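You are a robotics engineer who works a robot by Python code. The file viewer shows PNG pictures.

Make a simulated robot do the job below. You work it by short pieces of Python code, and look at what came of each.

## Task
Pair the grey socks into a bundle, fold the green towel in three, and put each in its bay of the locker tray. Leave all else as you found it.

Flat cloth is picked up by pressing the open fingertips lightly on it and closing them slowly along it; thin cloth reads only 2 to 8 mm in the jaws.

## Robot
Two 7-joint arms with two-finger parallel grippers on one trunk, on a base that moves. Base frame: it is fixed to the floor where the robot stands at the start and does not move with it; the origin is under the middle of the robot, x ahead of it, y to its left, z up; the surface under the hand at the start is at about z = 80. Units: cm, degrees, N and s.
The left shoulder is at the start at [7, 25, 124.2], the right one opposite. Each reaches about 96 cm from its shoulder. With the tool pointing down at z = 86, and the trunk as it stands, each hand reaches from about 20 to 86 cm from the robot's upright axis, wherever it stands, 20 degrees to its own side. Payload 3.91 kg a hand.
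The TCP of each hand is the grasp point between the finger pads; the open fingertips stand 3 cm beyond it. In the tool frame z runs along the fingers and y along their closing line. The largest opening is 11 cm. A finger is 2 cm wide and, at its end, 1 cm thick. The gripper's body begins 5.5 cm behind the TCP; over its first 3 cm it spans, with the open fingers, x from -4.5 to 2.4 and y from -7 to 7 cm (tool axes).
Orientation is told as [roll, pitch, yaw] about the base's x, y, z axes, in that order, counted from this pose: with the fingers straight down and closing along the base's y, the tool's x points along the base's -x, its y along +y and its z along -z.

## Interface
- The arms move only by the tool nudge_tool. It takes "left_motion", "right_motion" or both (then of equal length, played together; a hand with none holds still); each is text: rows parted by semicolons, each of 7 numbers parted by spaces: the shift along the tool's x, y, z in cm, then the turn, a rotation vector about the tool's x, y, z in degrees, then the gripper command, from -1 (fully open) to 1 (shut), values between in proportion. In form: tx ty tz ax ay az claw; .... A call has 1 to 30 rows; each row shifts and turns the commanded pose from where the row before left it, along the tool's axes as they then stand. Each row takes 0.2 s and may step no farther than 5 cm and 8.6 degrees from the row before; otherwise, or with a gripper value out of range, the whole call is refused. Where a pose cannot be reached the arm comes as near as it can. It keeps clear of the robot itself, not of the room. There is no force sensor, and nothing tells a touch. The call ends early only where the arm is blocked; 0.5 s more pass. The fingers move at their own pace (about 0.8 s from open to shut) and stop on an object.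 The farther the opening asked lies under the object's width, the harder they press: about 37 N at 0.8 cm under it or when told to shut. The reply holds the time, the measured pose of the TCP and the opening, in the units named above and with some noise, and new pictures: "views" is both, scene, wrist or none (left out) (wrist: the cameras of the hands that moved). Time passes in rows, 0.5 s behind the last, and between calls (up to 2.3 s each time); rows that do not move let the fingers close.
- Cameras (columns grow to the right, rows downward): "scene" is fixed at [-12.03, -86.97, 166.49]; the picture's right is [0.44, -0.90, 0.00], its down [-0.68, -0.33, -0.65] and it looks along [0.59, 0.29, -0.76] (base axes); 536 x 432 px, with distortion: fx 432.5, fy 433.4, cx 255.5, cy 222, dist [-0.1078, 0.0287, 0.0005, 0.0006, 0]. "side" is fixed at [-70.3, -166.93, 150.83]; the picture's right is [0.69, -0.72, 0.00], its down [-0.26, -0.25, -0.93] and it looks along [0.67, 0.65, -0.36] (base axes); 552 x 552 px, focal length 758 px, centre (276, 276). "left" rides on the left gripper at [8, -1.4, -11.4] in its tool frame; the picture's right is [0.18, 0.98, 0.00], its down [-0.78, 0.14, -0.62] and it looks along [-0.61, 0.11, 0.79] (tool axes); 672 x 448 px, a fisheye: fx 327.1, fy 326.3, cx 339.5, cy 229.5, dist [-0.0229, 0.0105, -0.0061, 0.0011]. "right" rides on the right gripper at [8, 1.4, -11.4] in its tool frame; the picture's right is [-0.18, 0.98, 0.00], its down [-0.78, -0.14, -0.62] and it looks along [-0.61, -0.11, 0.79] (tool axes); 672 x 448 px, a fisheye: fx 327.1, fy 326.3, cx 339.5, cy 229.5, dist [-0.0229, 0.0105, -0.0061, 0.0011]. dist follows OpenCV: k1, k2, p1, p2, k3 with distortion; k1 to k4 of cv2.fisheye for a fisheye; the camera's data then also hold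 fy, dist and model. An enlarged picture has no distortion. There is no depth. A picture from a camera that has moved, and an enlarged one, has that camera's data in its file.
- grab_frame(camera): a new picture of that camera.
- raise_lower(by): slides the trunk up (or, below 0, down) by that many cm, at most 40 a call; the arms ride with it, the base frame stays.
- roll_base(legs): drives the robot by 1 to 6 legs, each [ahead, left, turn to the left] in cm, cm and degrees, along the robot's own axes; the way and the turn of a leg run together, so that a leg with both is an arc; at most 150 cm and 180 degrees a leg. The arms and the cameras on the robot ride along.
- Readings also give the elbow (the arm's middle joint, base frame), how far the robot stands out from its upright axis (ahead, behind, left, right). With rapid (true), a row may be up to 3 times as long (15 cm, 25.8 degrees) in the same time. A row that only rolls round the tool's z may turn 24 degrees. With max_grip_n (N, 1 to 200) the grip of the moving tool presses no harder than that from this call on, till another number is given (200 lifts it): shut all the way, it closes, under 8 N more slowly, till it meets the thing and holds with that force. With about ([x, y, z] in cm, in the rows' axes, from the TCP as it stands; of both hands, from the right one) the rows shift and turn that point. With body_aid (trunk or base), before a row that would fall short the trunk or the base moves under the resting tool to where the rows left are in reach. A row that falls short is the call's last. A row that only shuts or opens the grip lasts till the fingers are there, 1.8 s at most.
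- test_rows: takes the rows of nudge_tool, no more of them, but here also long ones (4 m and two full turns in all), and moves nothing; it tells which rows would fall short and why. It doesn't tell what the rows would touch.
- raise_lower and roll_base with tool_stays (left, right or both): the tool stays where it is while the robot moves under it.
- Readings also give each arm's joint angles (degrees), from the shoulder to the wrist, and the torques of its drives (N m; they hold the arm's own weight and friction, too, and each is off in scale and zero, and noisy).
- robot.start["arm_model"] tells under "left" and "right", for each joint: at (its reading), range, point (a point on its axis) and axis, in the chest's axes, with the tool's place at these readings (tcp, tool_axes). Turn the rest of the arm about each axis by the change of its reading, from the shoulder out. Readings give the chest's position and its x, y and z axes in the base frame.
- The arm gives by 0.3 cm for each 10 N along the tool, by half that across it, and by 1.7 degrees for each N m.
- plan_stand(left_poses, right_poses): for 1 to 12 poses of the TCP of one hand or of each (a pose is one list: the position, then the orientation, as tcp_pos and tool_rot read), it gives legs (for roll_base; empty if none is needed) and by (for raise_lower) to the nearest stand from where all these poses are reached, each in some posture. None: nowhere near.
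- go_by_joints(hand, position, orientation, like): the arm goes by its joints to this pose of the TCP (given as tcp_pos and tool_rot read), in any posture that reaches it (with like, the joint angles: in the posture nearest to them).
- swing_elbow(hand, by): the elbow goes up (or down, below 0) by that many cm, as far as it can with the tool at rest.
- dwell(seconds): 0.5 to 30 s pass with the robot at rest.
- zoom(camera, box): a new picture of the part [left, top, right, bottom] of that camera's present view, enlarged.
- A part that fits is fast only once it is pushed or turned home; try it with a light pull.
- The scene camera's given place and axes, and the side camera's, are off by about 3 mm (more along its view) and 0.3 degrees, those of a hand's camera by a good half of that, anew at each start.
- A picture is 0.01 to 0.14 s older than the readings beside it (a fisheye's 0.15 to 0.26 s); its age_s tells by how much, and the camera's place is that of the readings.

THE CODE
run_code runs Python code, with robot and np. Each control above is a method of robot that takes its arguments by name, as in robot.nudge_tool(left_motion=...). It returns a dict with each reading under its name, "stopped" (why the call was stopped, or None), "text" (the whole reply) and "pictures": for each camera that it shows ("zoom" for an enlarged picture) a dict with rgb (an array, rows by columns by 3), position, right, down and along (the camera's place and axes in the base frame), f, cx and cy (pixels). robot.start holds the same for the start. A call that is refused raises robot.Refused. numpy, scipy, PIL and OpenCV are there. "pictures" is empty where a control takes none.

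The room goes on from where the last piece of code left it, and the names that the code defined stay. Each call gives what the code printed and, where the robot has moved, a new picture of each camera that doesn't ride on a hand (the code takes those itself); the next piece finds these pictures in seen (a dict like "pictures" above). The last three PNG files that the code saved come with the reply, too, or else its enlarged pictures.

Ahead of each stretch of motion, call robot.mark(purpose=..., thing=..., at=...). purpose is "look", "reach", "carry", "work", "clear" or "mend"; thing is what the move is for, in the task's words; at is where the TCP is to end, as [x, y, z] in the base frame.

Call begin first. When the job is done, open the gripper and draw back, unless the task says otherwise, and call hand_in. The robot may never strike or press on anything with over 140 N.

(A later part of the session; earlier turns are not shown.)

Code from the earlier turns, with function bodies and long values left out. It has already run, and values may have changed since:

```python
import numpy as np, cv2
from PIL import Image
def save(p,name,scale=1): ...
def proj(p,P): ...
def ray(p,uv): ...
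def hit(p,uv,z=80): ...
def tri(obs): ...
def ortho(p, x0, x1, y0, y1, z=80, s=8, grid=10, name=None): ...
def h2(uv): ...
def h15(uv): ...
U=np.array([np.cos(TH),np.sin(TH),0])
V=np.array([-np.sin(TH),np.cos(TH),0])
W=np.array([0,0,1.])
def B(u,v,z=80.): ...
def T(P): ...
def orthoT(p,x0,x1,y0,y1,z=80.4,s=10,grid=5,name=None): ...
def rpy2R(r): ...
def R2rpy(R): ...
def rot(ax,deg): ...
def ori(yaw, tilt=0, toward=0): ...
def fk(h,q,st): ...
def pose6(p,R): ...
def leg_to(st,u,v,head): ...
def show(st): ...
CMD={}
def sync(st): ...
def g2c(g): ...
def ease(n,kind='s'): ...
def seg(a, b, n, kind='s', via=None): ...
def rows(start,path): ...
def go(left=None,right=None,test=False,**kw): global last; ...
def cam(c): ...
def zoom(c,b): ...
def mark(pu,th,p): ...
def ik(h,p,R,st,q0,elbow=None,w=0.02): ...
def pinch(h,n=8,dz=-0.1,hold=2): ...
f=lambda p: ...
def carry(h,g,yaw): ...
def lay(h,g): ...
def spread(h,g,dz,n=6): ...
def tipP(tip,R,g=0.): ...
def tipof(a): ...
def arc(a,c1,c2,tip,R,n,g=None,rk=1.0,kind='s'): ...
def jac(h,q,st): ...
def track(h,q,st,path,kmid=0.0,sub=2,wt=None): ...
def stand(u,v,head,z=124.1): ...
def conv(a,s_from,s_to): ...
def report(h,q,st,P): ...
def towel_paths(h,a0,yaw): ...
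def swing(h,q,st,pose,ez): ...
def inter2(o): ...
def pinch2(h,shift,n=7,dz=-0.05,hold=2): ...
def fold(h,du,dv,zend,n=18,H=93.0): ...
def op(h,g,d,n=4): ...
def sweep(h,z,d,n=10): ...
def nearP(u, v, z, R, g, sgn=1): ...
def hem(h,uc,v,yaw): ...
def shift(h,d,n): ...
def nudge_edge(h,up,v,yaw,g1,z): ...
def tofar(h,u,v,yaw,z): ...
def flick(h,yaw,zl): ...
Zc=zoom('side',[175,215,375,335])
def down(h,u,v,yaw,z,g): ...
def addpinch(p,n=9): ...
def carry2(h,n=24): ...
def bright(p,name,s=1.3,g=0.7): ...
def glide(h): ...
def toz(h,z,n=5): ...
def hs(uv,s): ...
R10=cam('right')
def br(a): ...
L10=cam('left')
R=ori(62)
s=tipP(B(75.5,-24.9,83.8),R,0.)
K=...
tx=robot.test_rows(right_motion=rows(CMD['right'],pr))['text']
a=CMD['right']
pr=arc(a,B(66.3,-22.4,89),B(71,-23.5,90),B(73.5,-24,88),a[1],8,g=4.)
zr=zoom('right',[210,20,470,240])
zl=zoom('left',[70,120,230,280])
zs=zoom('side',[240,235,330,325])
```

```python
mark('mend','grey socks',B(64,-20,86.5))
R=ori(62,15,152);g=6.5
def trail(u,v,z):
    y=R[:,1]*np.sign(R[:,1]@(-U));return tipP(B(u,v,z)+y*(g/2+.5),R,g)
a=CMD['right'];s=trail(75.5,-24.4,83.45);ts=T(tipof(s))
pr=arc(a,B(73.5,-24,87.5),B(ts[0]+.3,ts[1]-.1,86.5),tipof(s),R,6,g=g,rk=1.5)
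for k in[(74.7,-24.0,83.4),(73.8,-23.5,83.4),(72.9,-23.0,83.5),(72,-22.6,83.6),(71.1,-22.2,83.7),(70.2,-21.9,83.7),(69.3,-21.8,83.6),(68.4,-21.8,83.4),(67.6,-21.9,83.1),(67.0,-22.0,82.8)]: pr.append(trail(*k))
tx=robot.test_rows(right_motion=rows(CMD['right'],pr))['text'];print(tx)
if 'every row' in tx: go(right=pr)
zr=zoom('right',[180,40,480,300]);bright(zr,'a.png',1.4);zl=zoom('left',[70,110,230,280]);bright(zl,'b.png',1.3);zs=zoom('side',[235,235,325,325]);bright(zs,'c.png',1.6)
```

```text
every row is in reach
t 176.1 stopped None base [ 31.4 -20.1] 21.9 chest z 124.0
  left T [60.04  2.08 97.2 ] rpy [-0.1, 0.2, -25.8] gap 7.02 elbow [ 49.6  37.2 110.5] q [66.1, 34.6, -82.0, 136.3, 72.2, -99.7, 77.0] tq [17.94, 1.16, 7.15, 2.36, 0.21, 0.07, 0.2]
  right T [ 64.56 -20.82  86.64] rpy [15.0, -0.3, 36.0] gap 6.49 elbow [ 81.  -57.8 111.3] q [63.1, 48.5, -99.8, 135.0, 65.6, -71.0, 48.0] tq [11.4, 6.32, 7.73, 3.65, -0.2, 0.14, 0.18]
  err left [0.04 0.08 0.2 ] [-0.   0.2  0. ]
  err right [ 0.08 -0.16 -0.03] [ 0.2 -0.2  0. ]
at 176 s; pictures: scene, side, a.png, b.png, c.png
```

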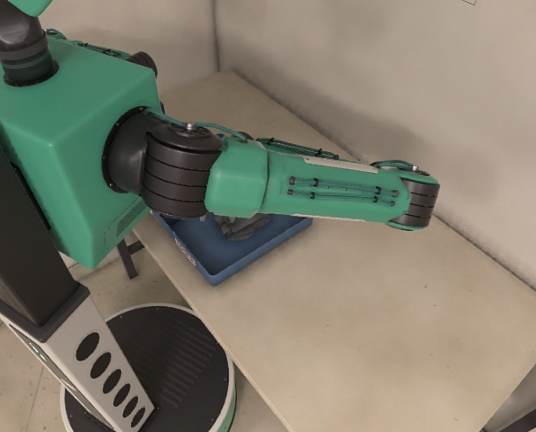

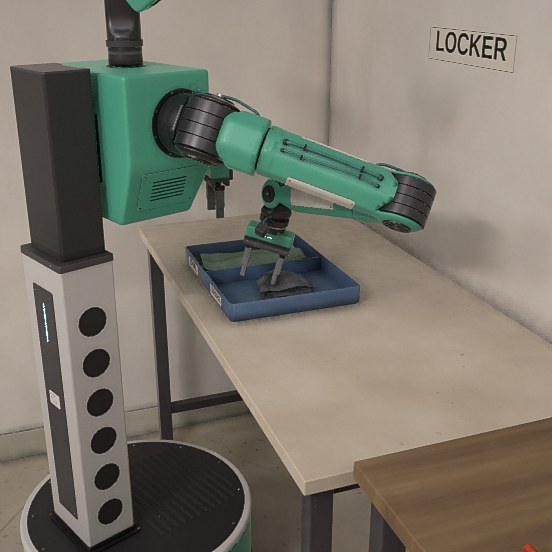

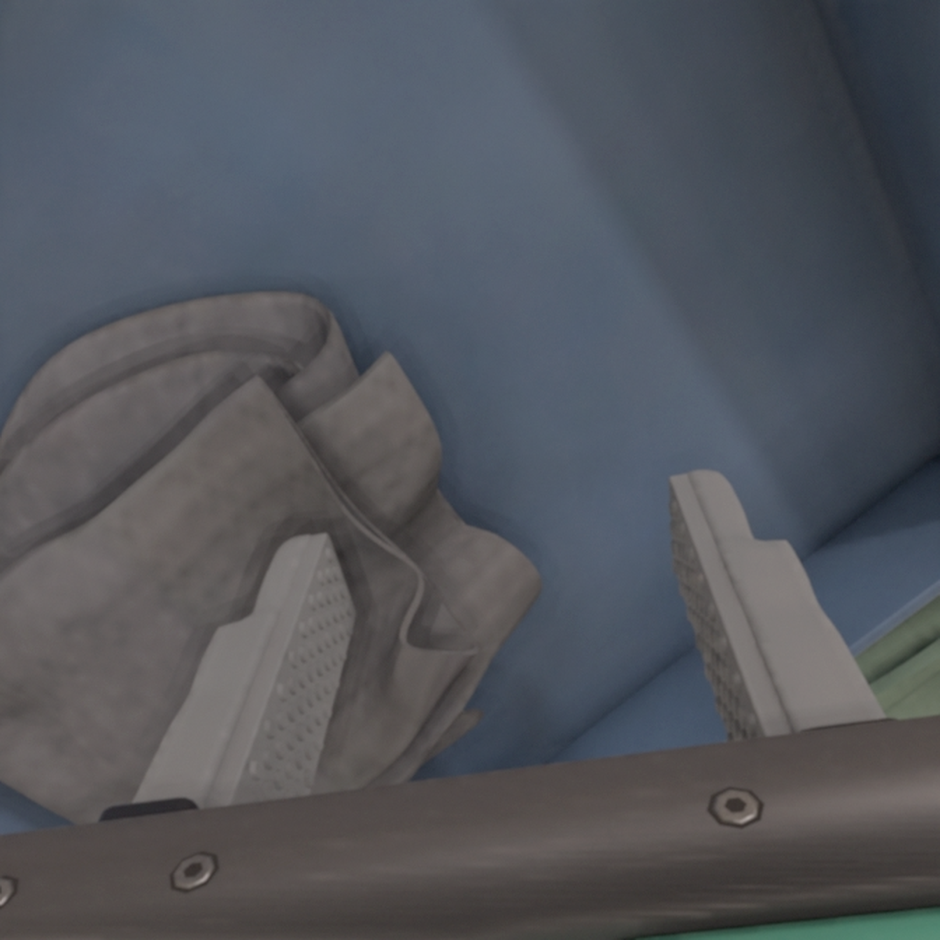

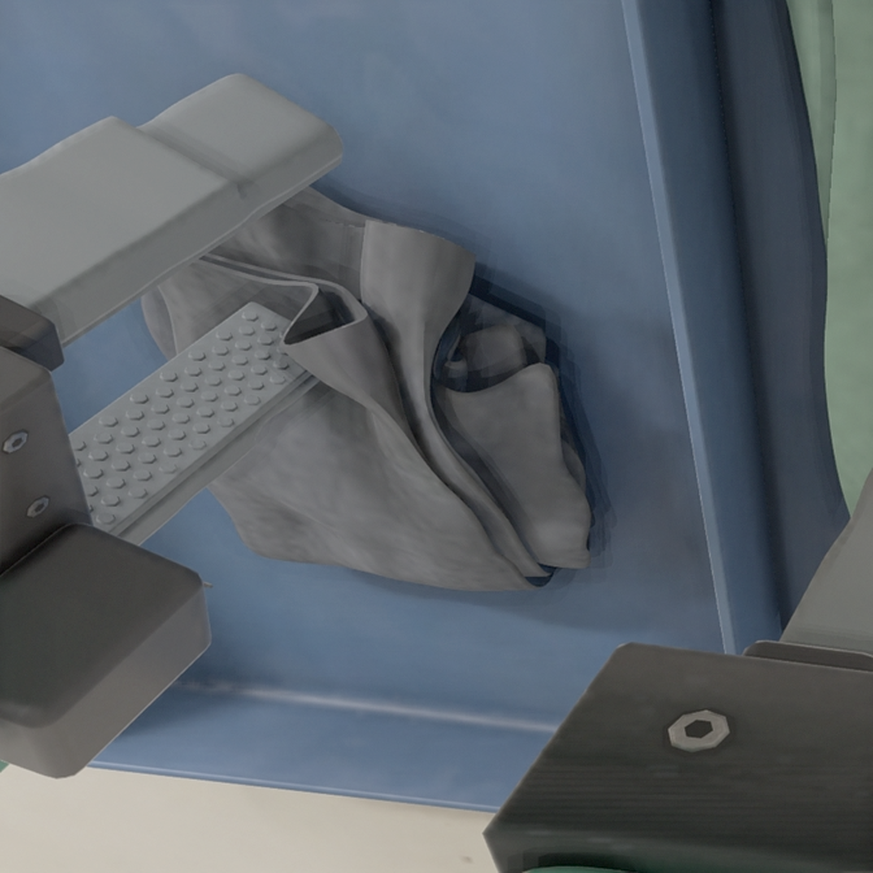

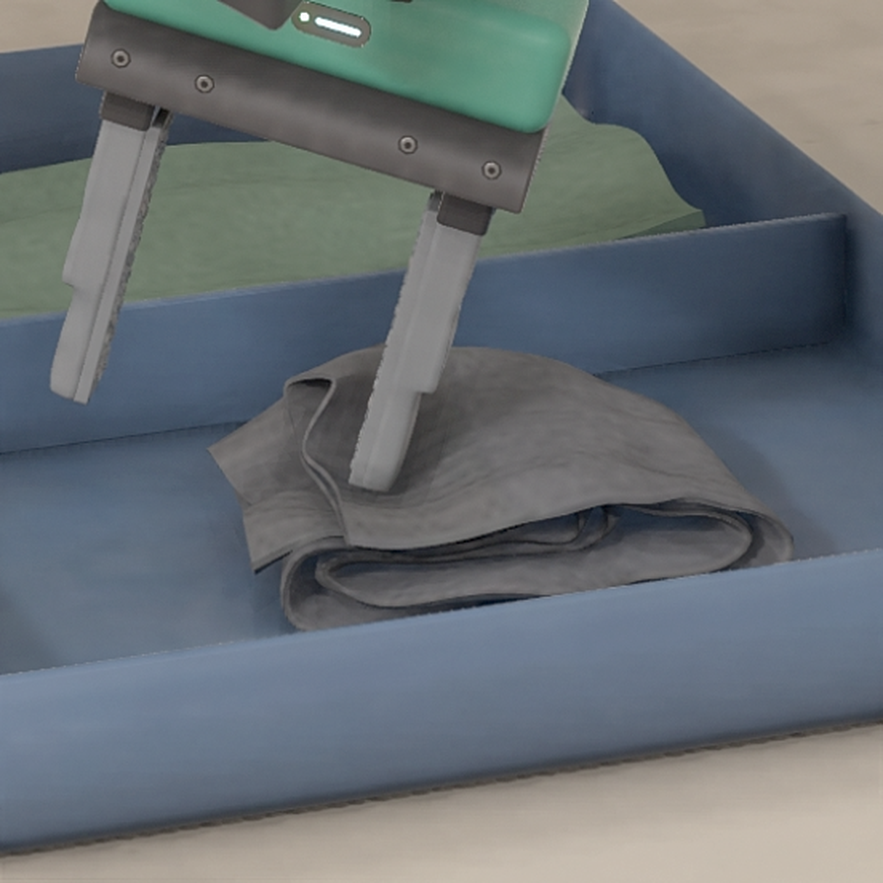

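```python
mark('clear','grey socks',B(76,-18,100))
pr=[trail(66.2,-21.7,82.9),trail(65.4,-21.4,83.1),trail(64.7,-21.1,83.6)]
e=pr[-1];t=T(tipof(e))
pr+=arc(e,B(t[0]-.5,t[1]+.5,91),B(72,-17,96),B(76,-17,97),ori(70),12,g=11.)
a=CMD['left'];pl=seg(a,(a[0]+W*2+U*1.5+V*1.0,a[1],11.),len(pr))
tx=robot.test_rows(left_motion=rows(CMD['left'],pl),right_motion=rows(CMD['right'],pr))['text'];print(tx)
if 'every row' in tx: go(pl,pr)
R11=cam('right');L11=cam('left');bright(R11,'a.png',1.5);bright(L11,'b.png',1.5);zs=zoom('side',[180,215,365,335]);bright(zs,'c.png',2)
```

```text
every row is in reach
t 180.1 stopped None base [ 31.4 -20.1] 21.9 chest z 124.06
  left T [61.58  2.82 99.12] rpy [-0.3, 0.3, -25.8] gap 10.82 elbow [ 49.7  37.5 111.9] q [68.4, 35.1, -79.4, 134.8, 75.9, -100.5, 75.0] tq [18.04, 0.81, 7.67, 1.64, 0.13, -0.13, 0.21]
  right T [ 76.04 -17.15 100.08] rpy [-0.1, -0.2, 43.8] gap 10.8 elbow [ 85.  -53.1 120.4] q [83.3, 43.2, -91.2, 128.8, 82.1, -88.4, 37.9] tq [15.57, 3.17, 9.96, 0.23, -0.38, -0.19, 0.21]
  err left [ 0.08 -0.18  0.12] [-0.1  0.4  0. ]
  err right [ 0.04 -0.15  0.08] [ 0.1 -0.2 -0.2]
at 180 s; pictures: scene, side, a.png, b.png, c.png
```

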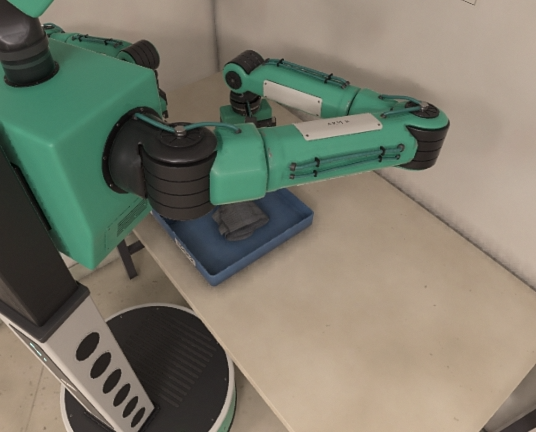

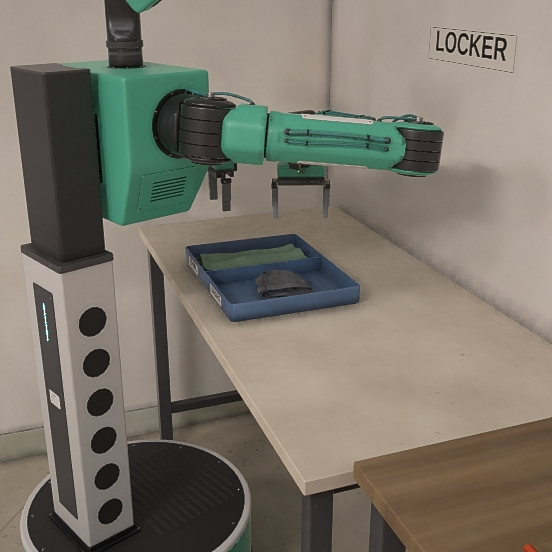

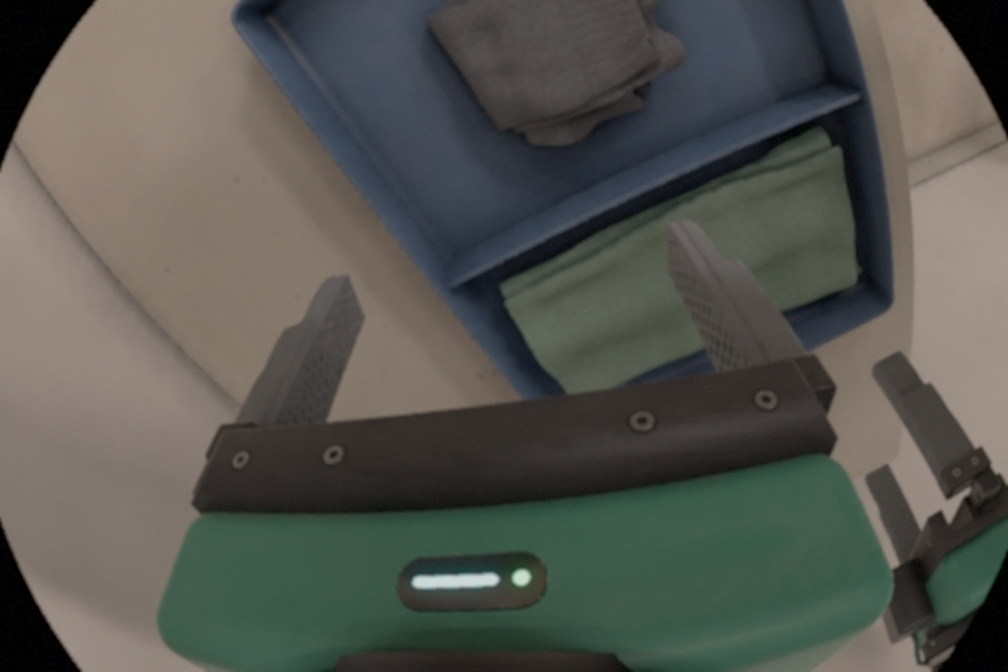

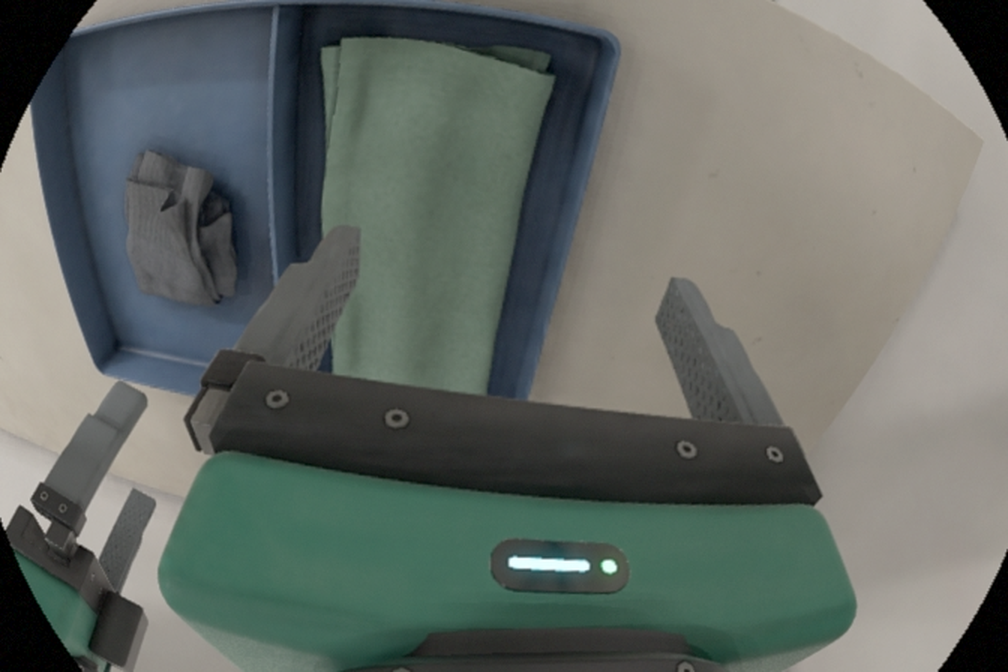

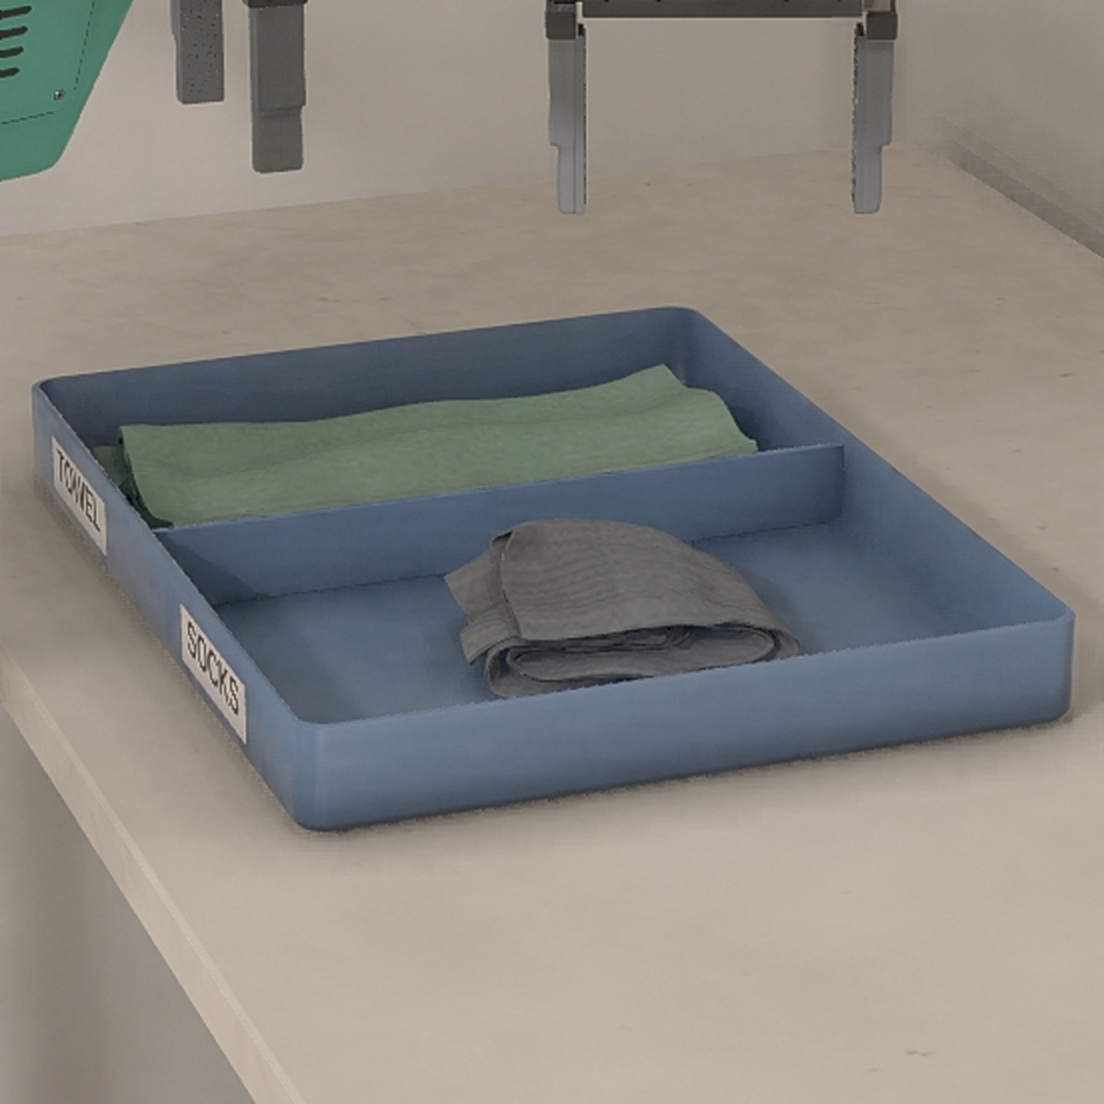

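```python
last=robot.dwell(seconds=2)
R11=cam('right');L11=cam('left')
Image.fromarray(br(np.hstack([orthoT(L11,50,88,-36,12,z=82,s=14,grid=2),orthoT(R11,50,88,-36,12,z=82,s=14,grid=2)]))).save('a.png')
Zc2=zoom('side',[175,215,375,335]);Image.fromarray(br(np.hstack([Zc['rgb'],Zc2['rgb']]))).save('b.png')
```

```text
at 182 s; pictures: scene, side, a.png, b.png
```

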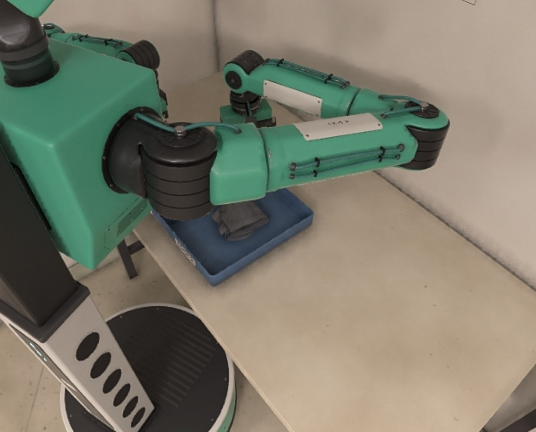

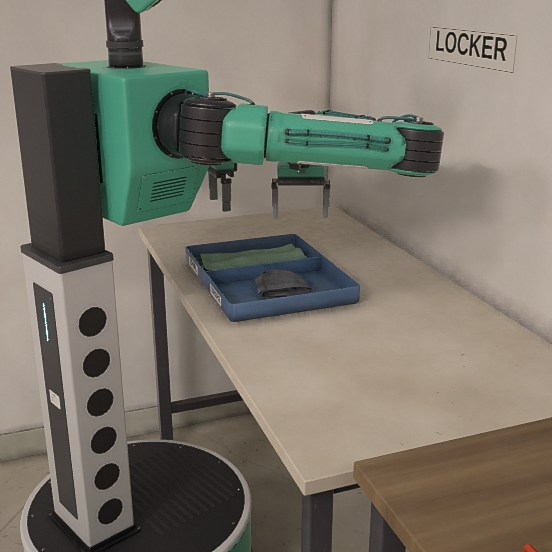

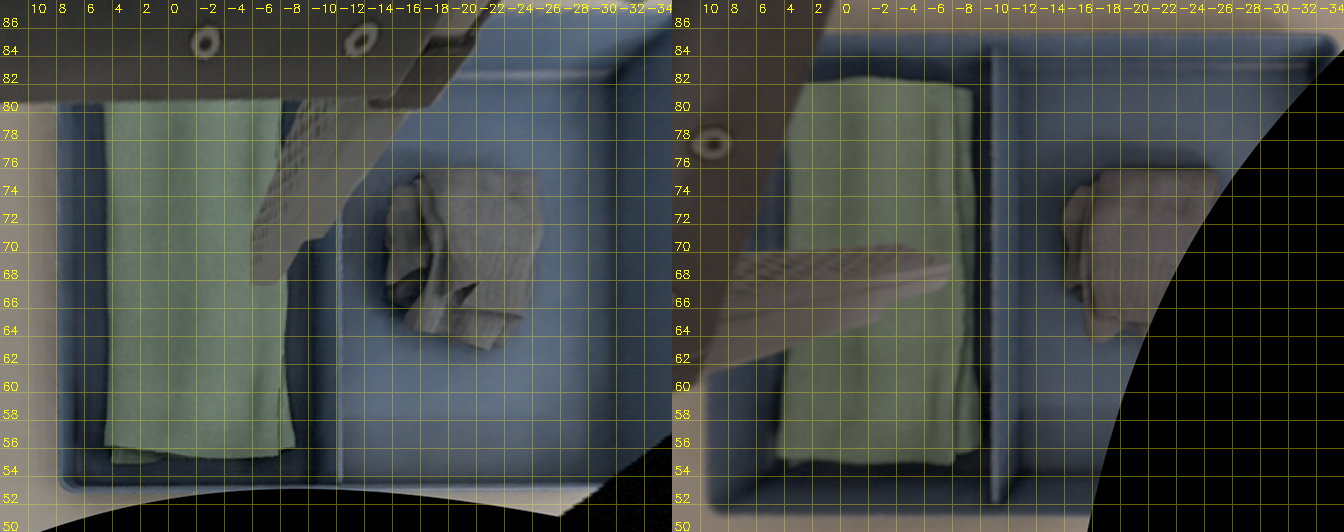

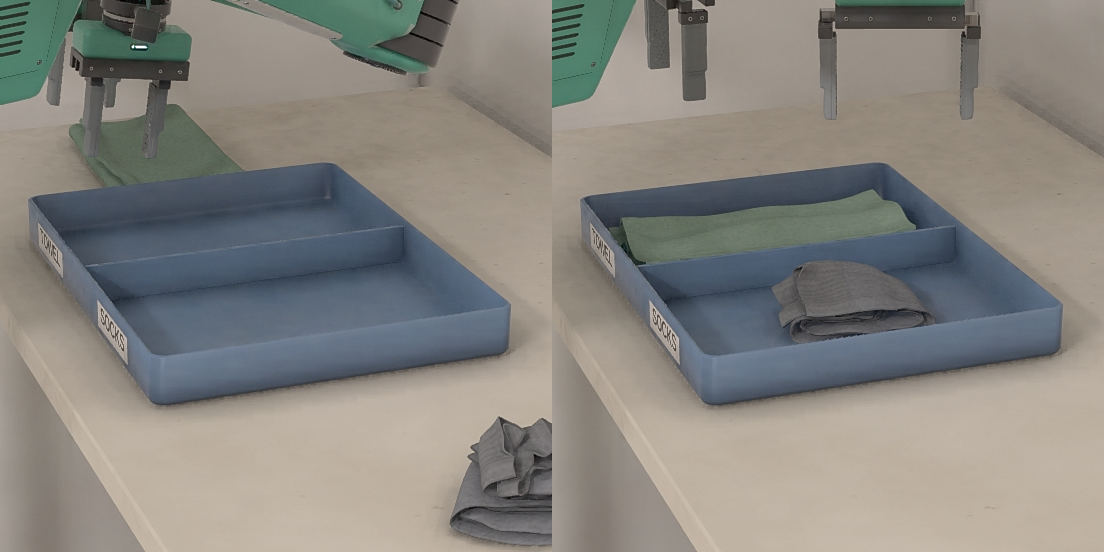

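Request:
hand_in()

```text
Handed in.
```

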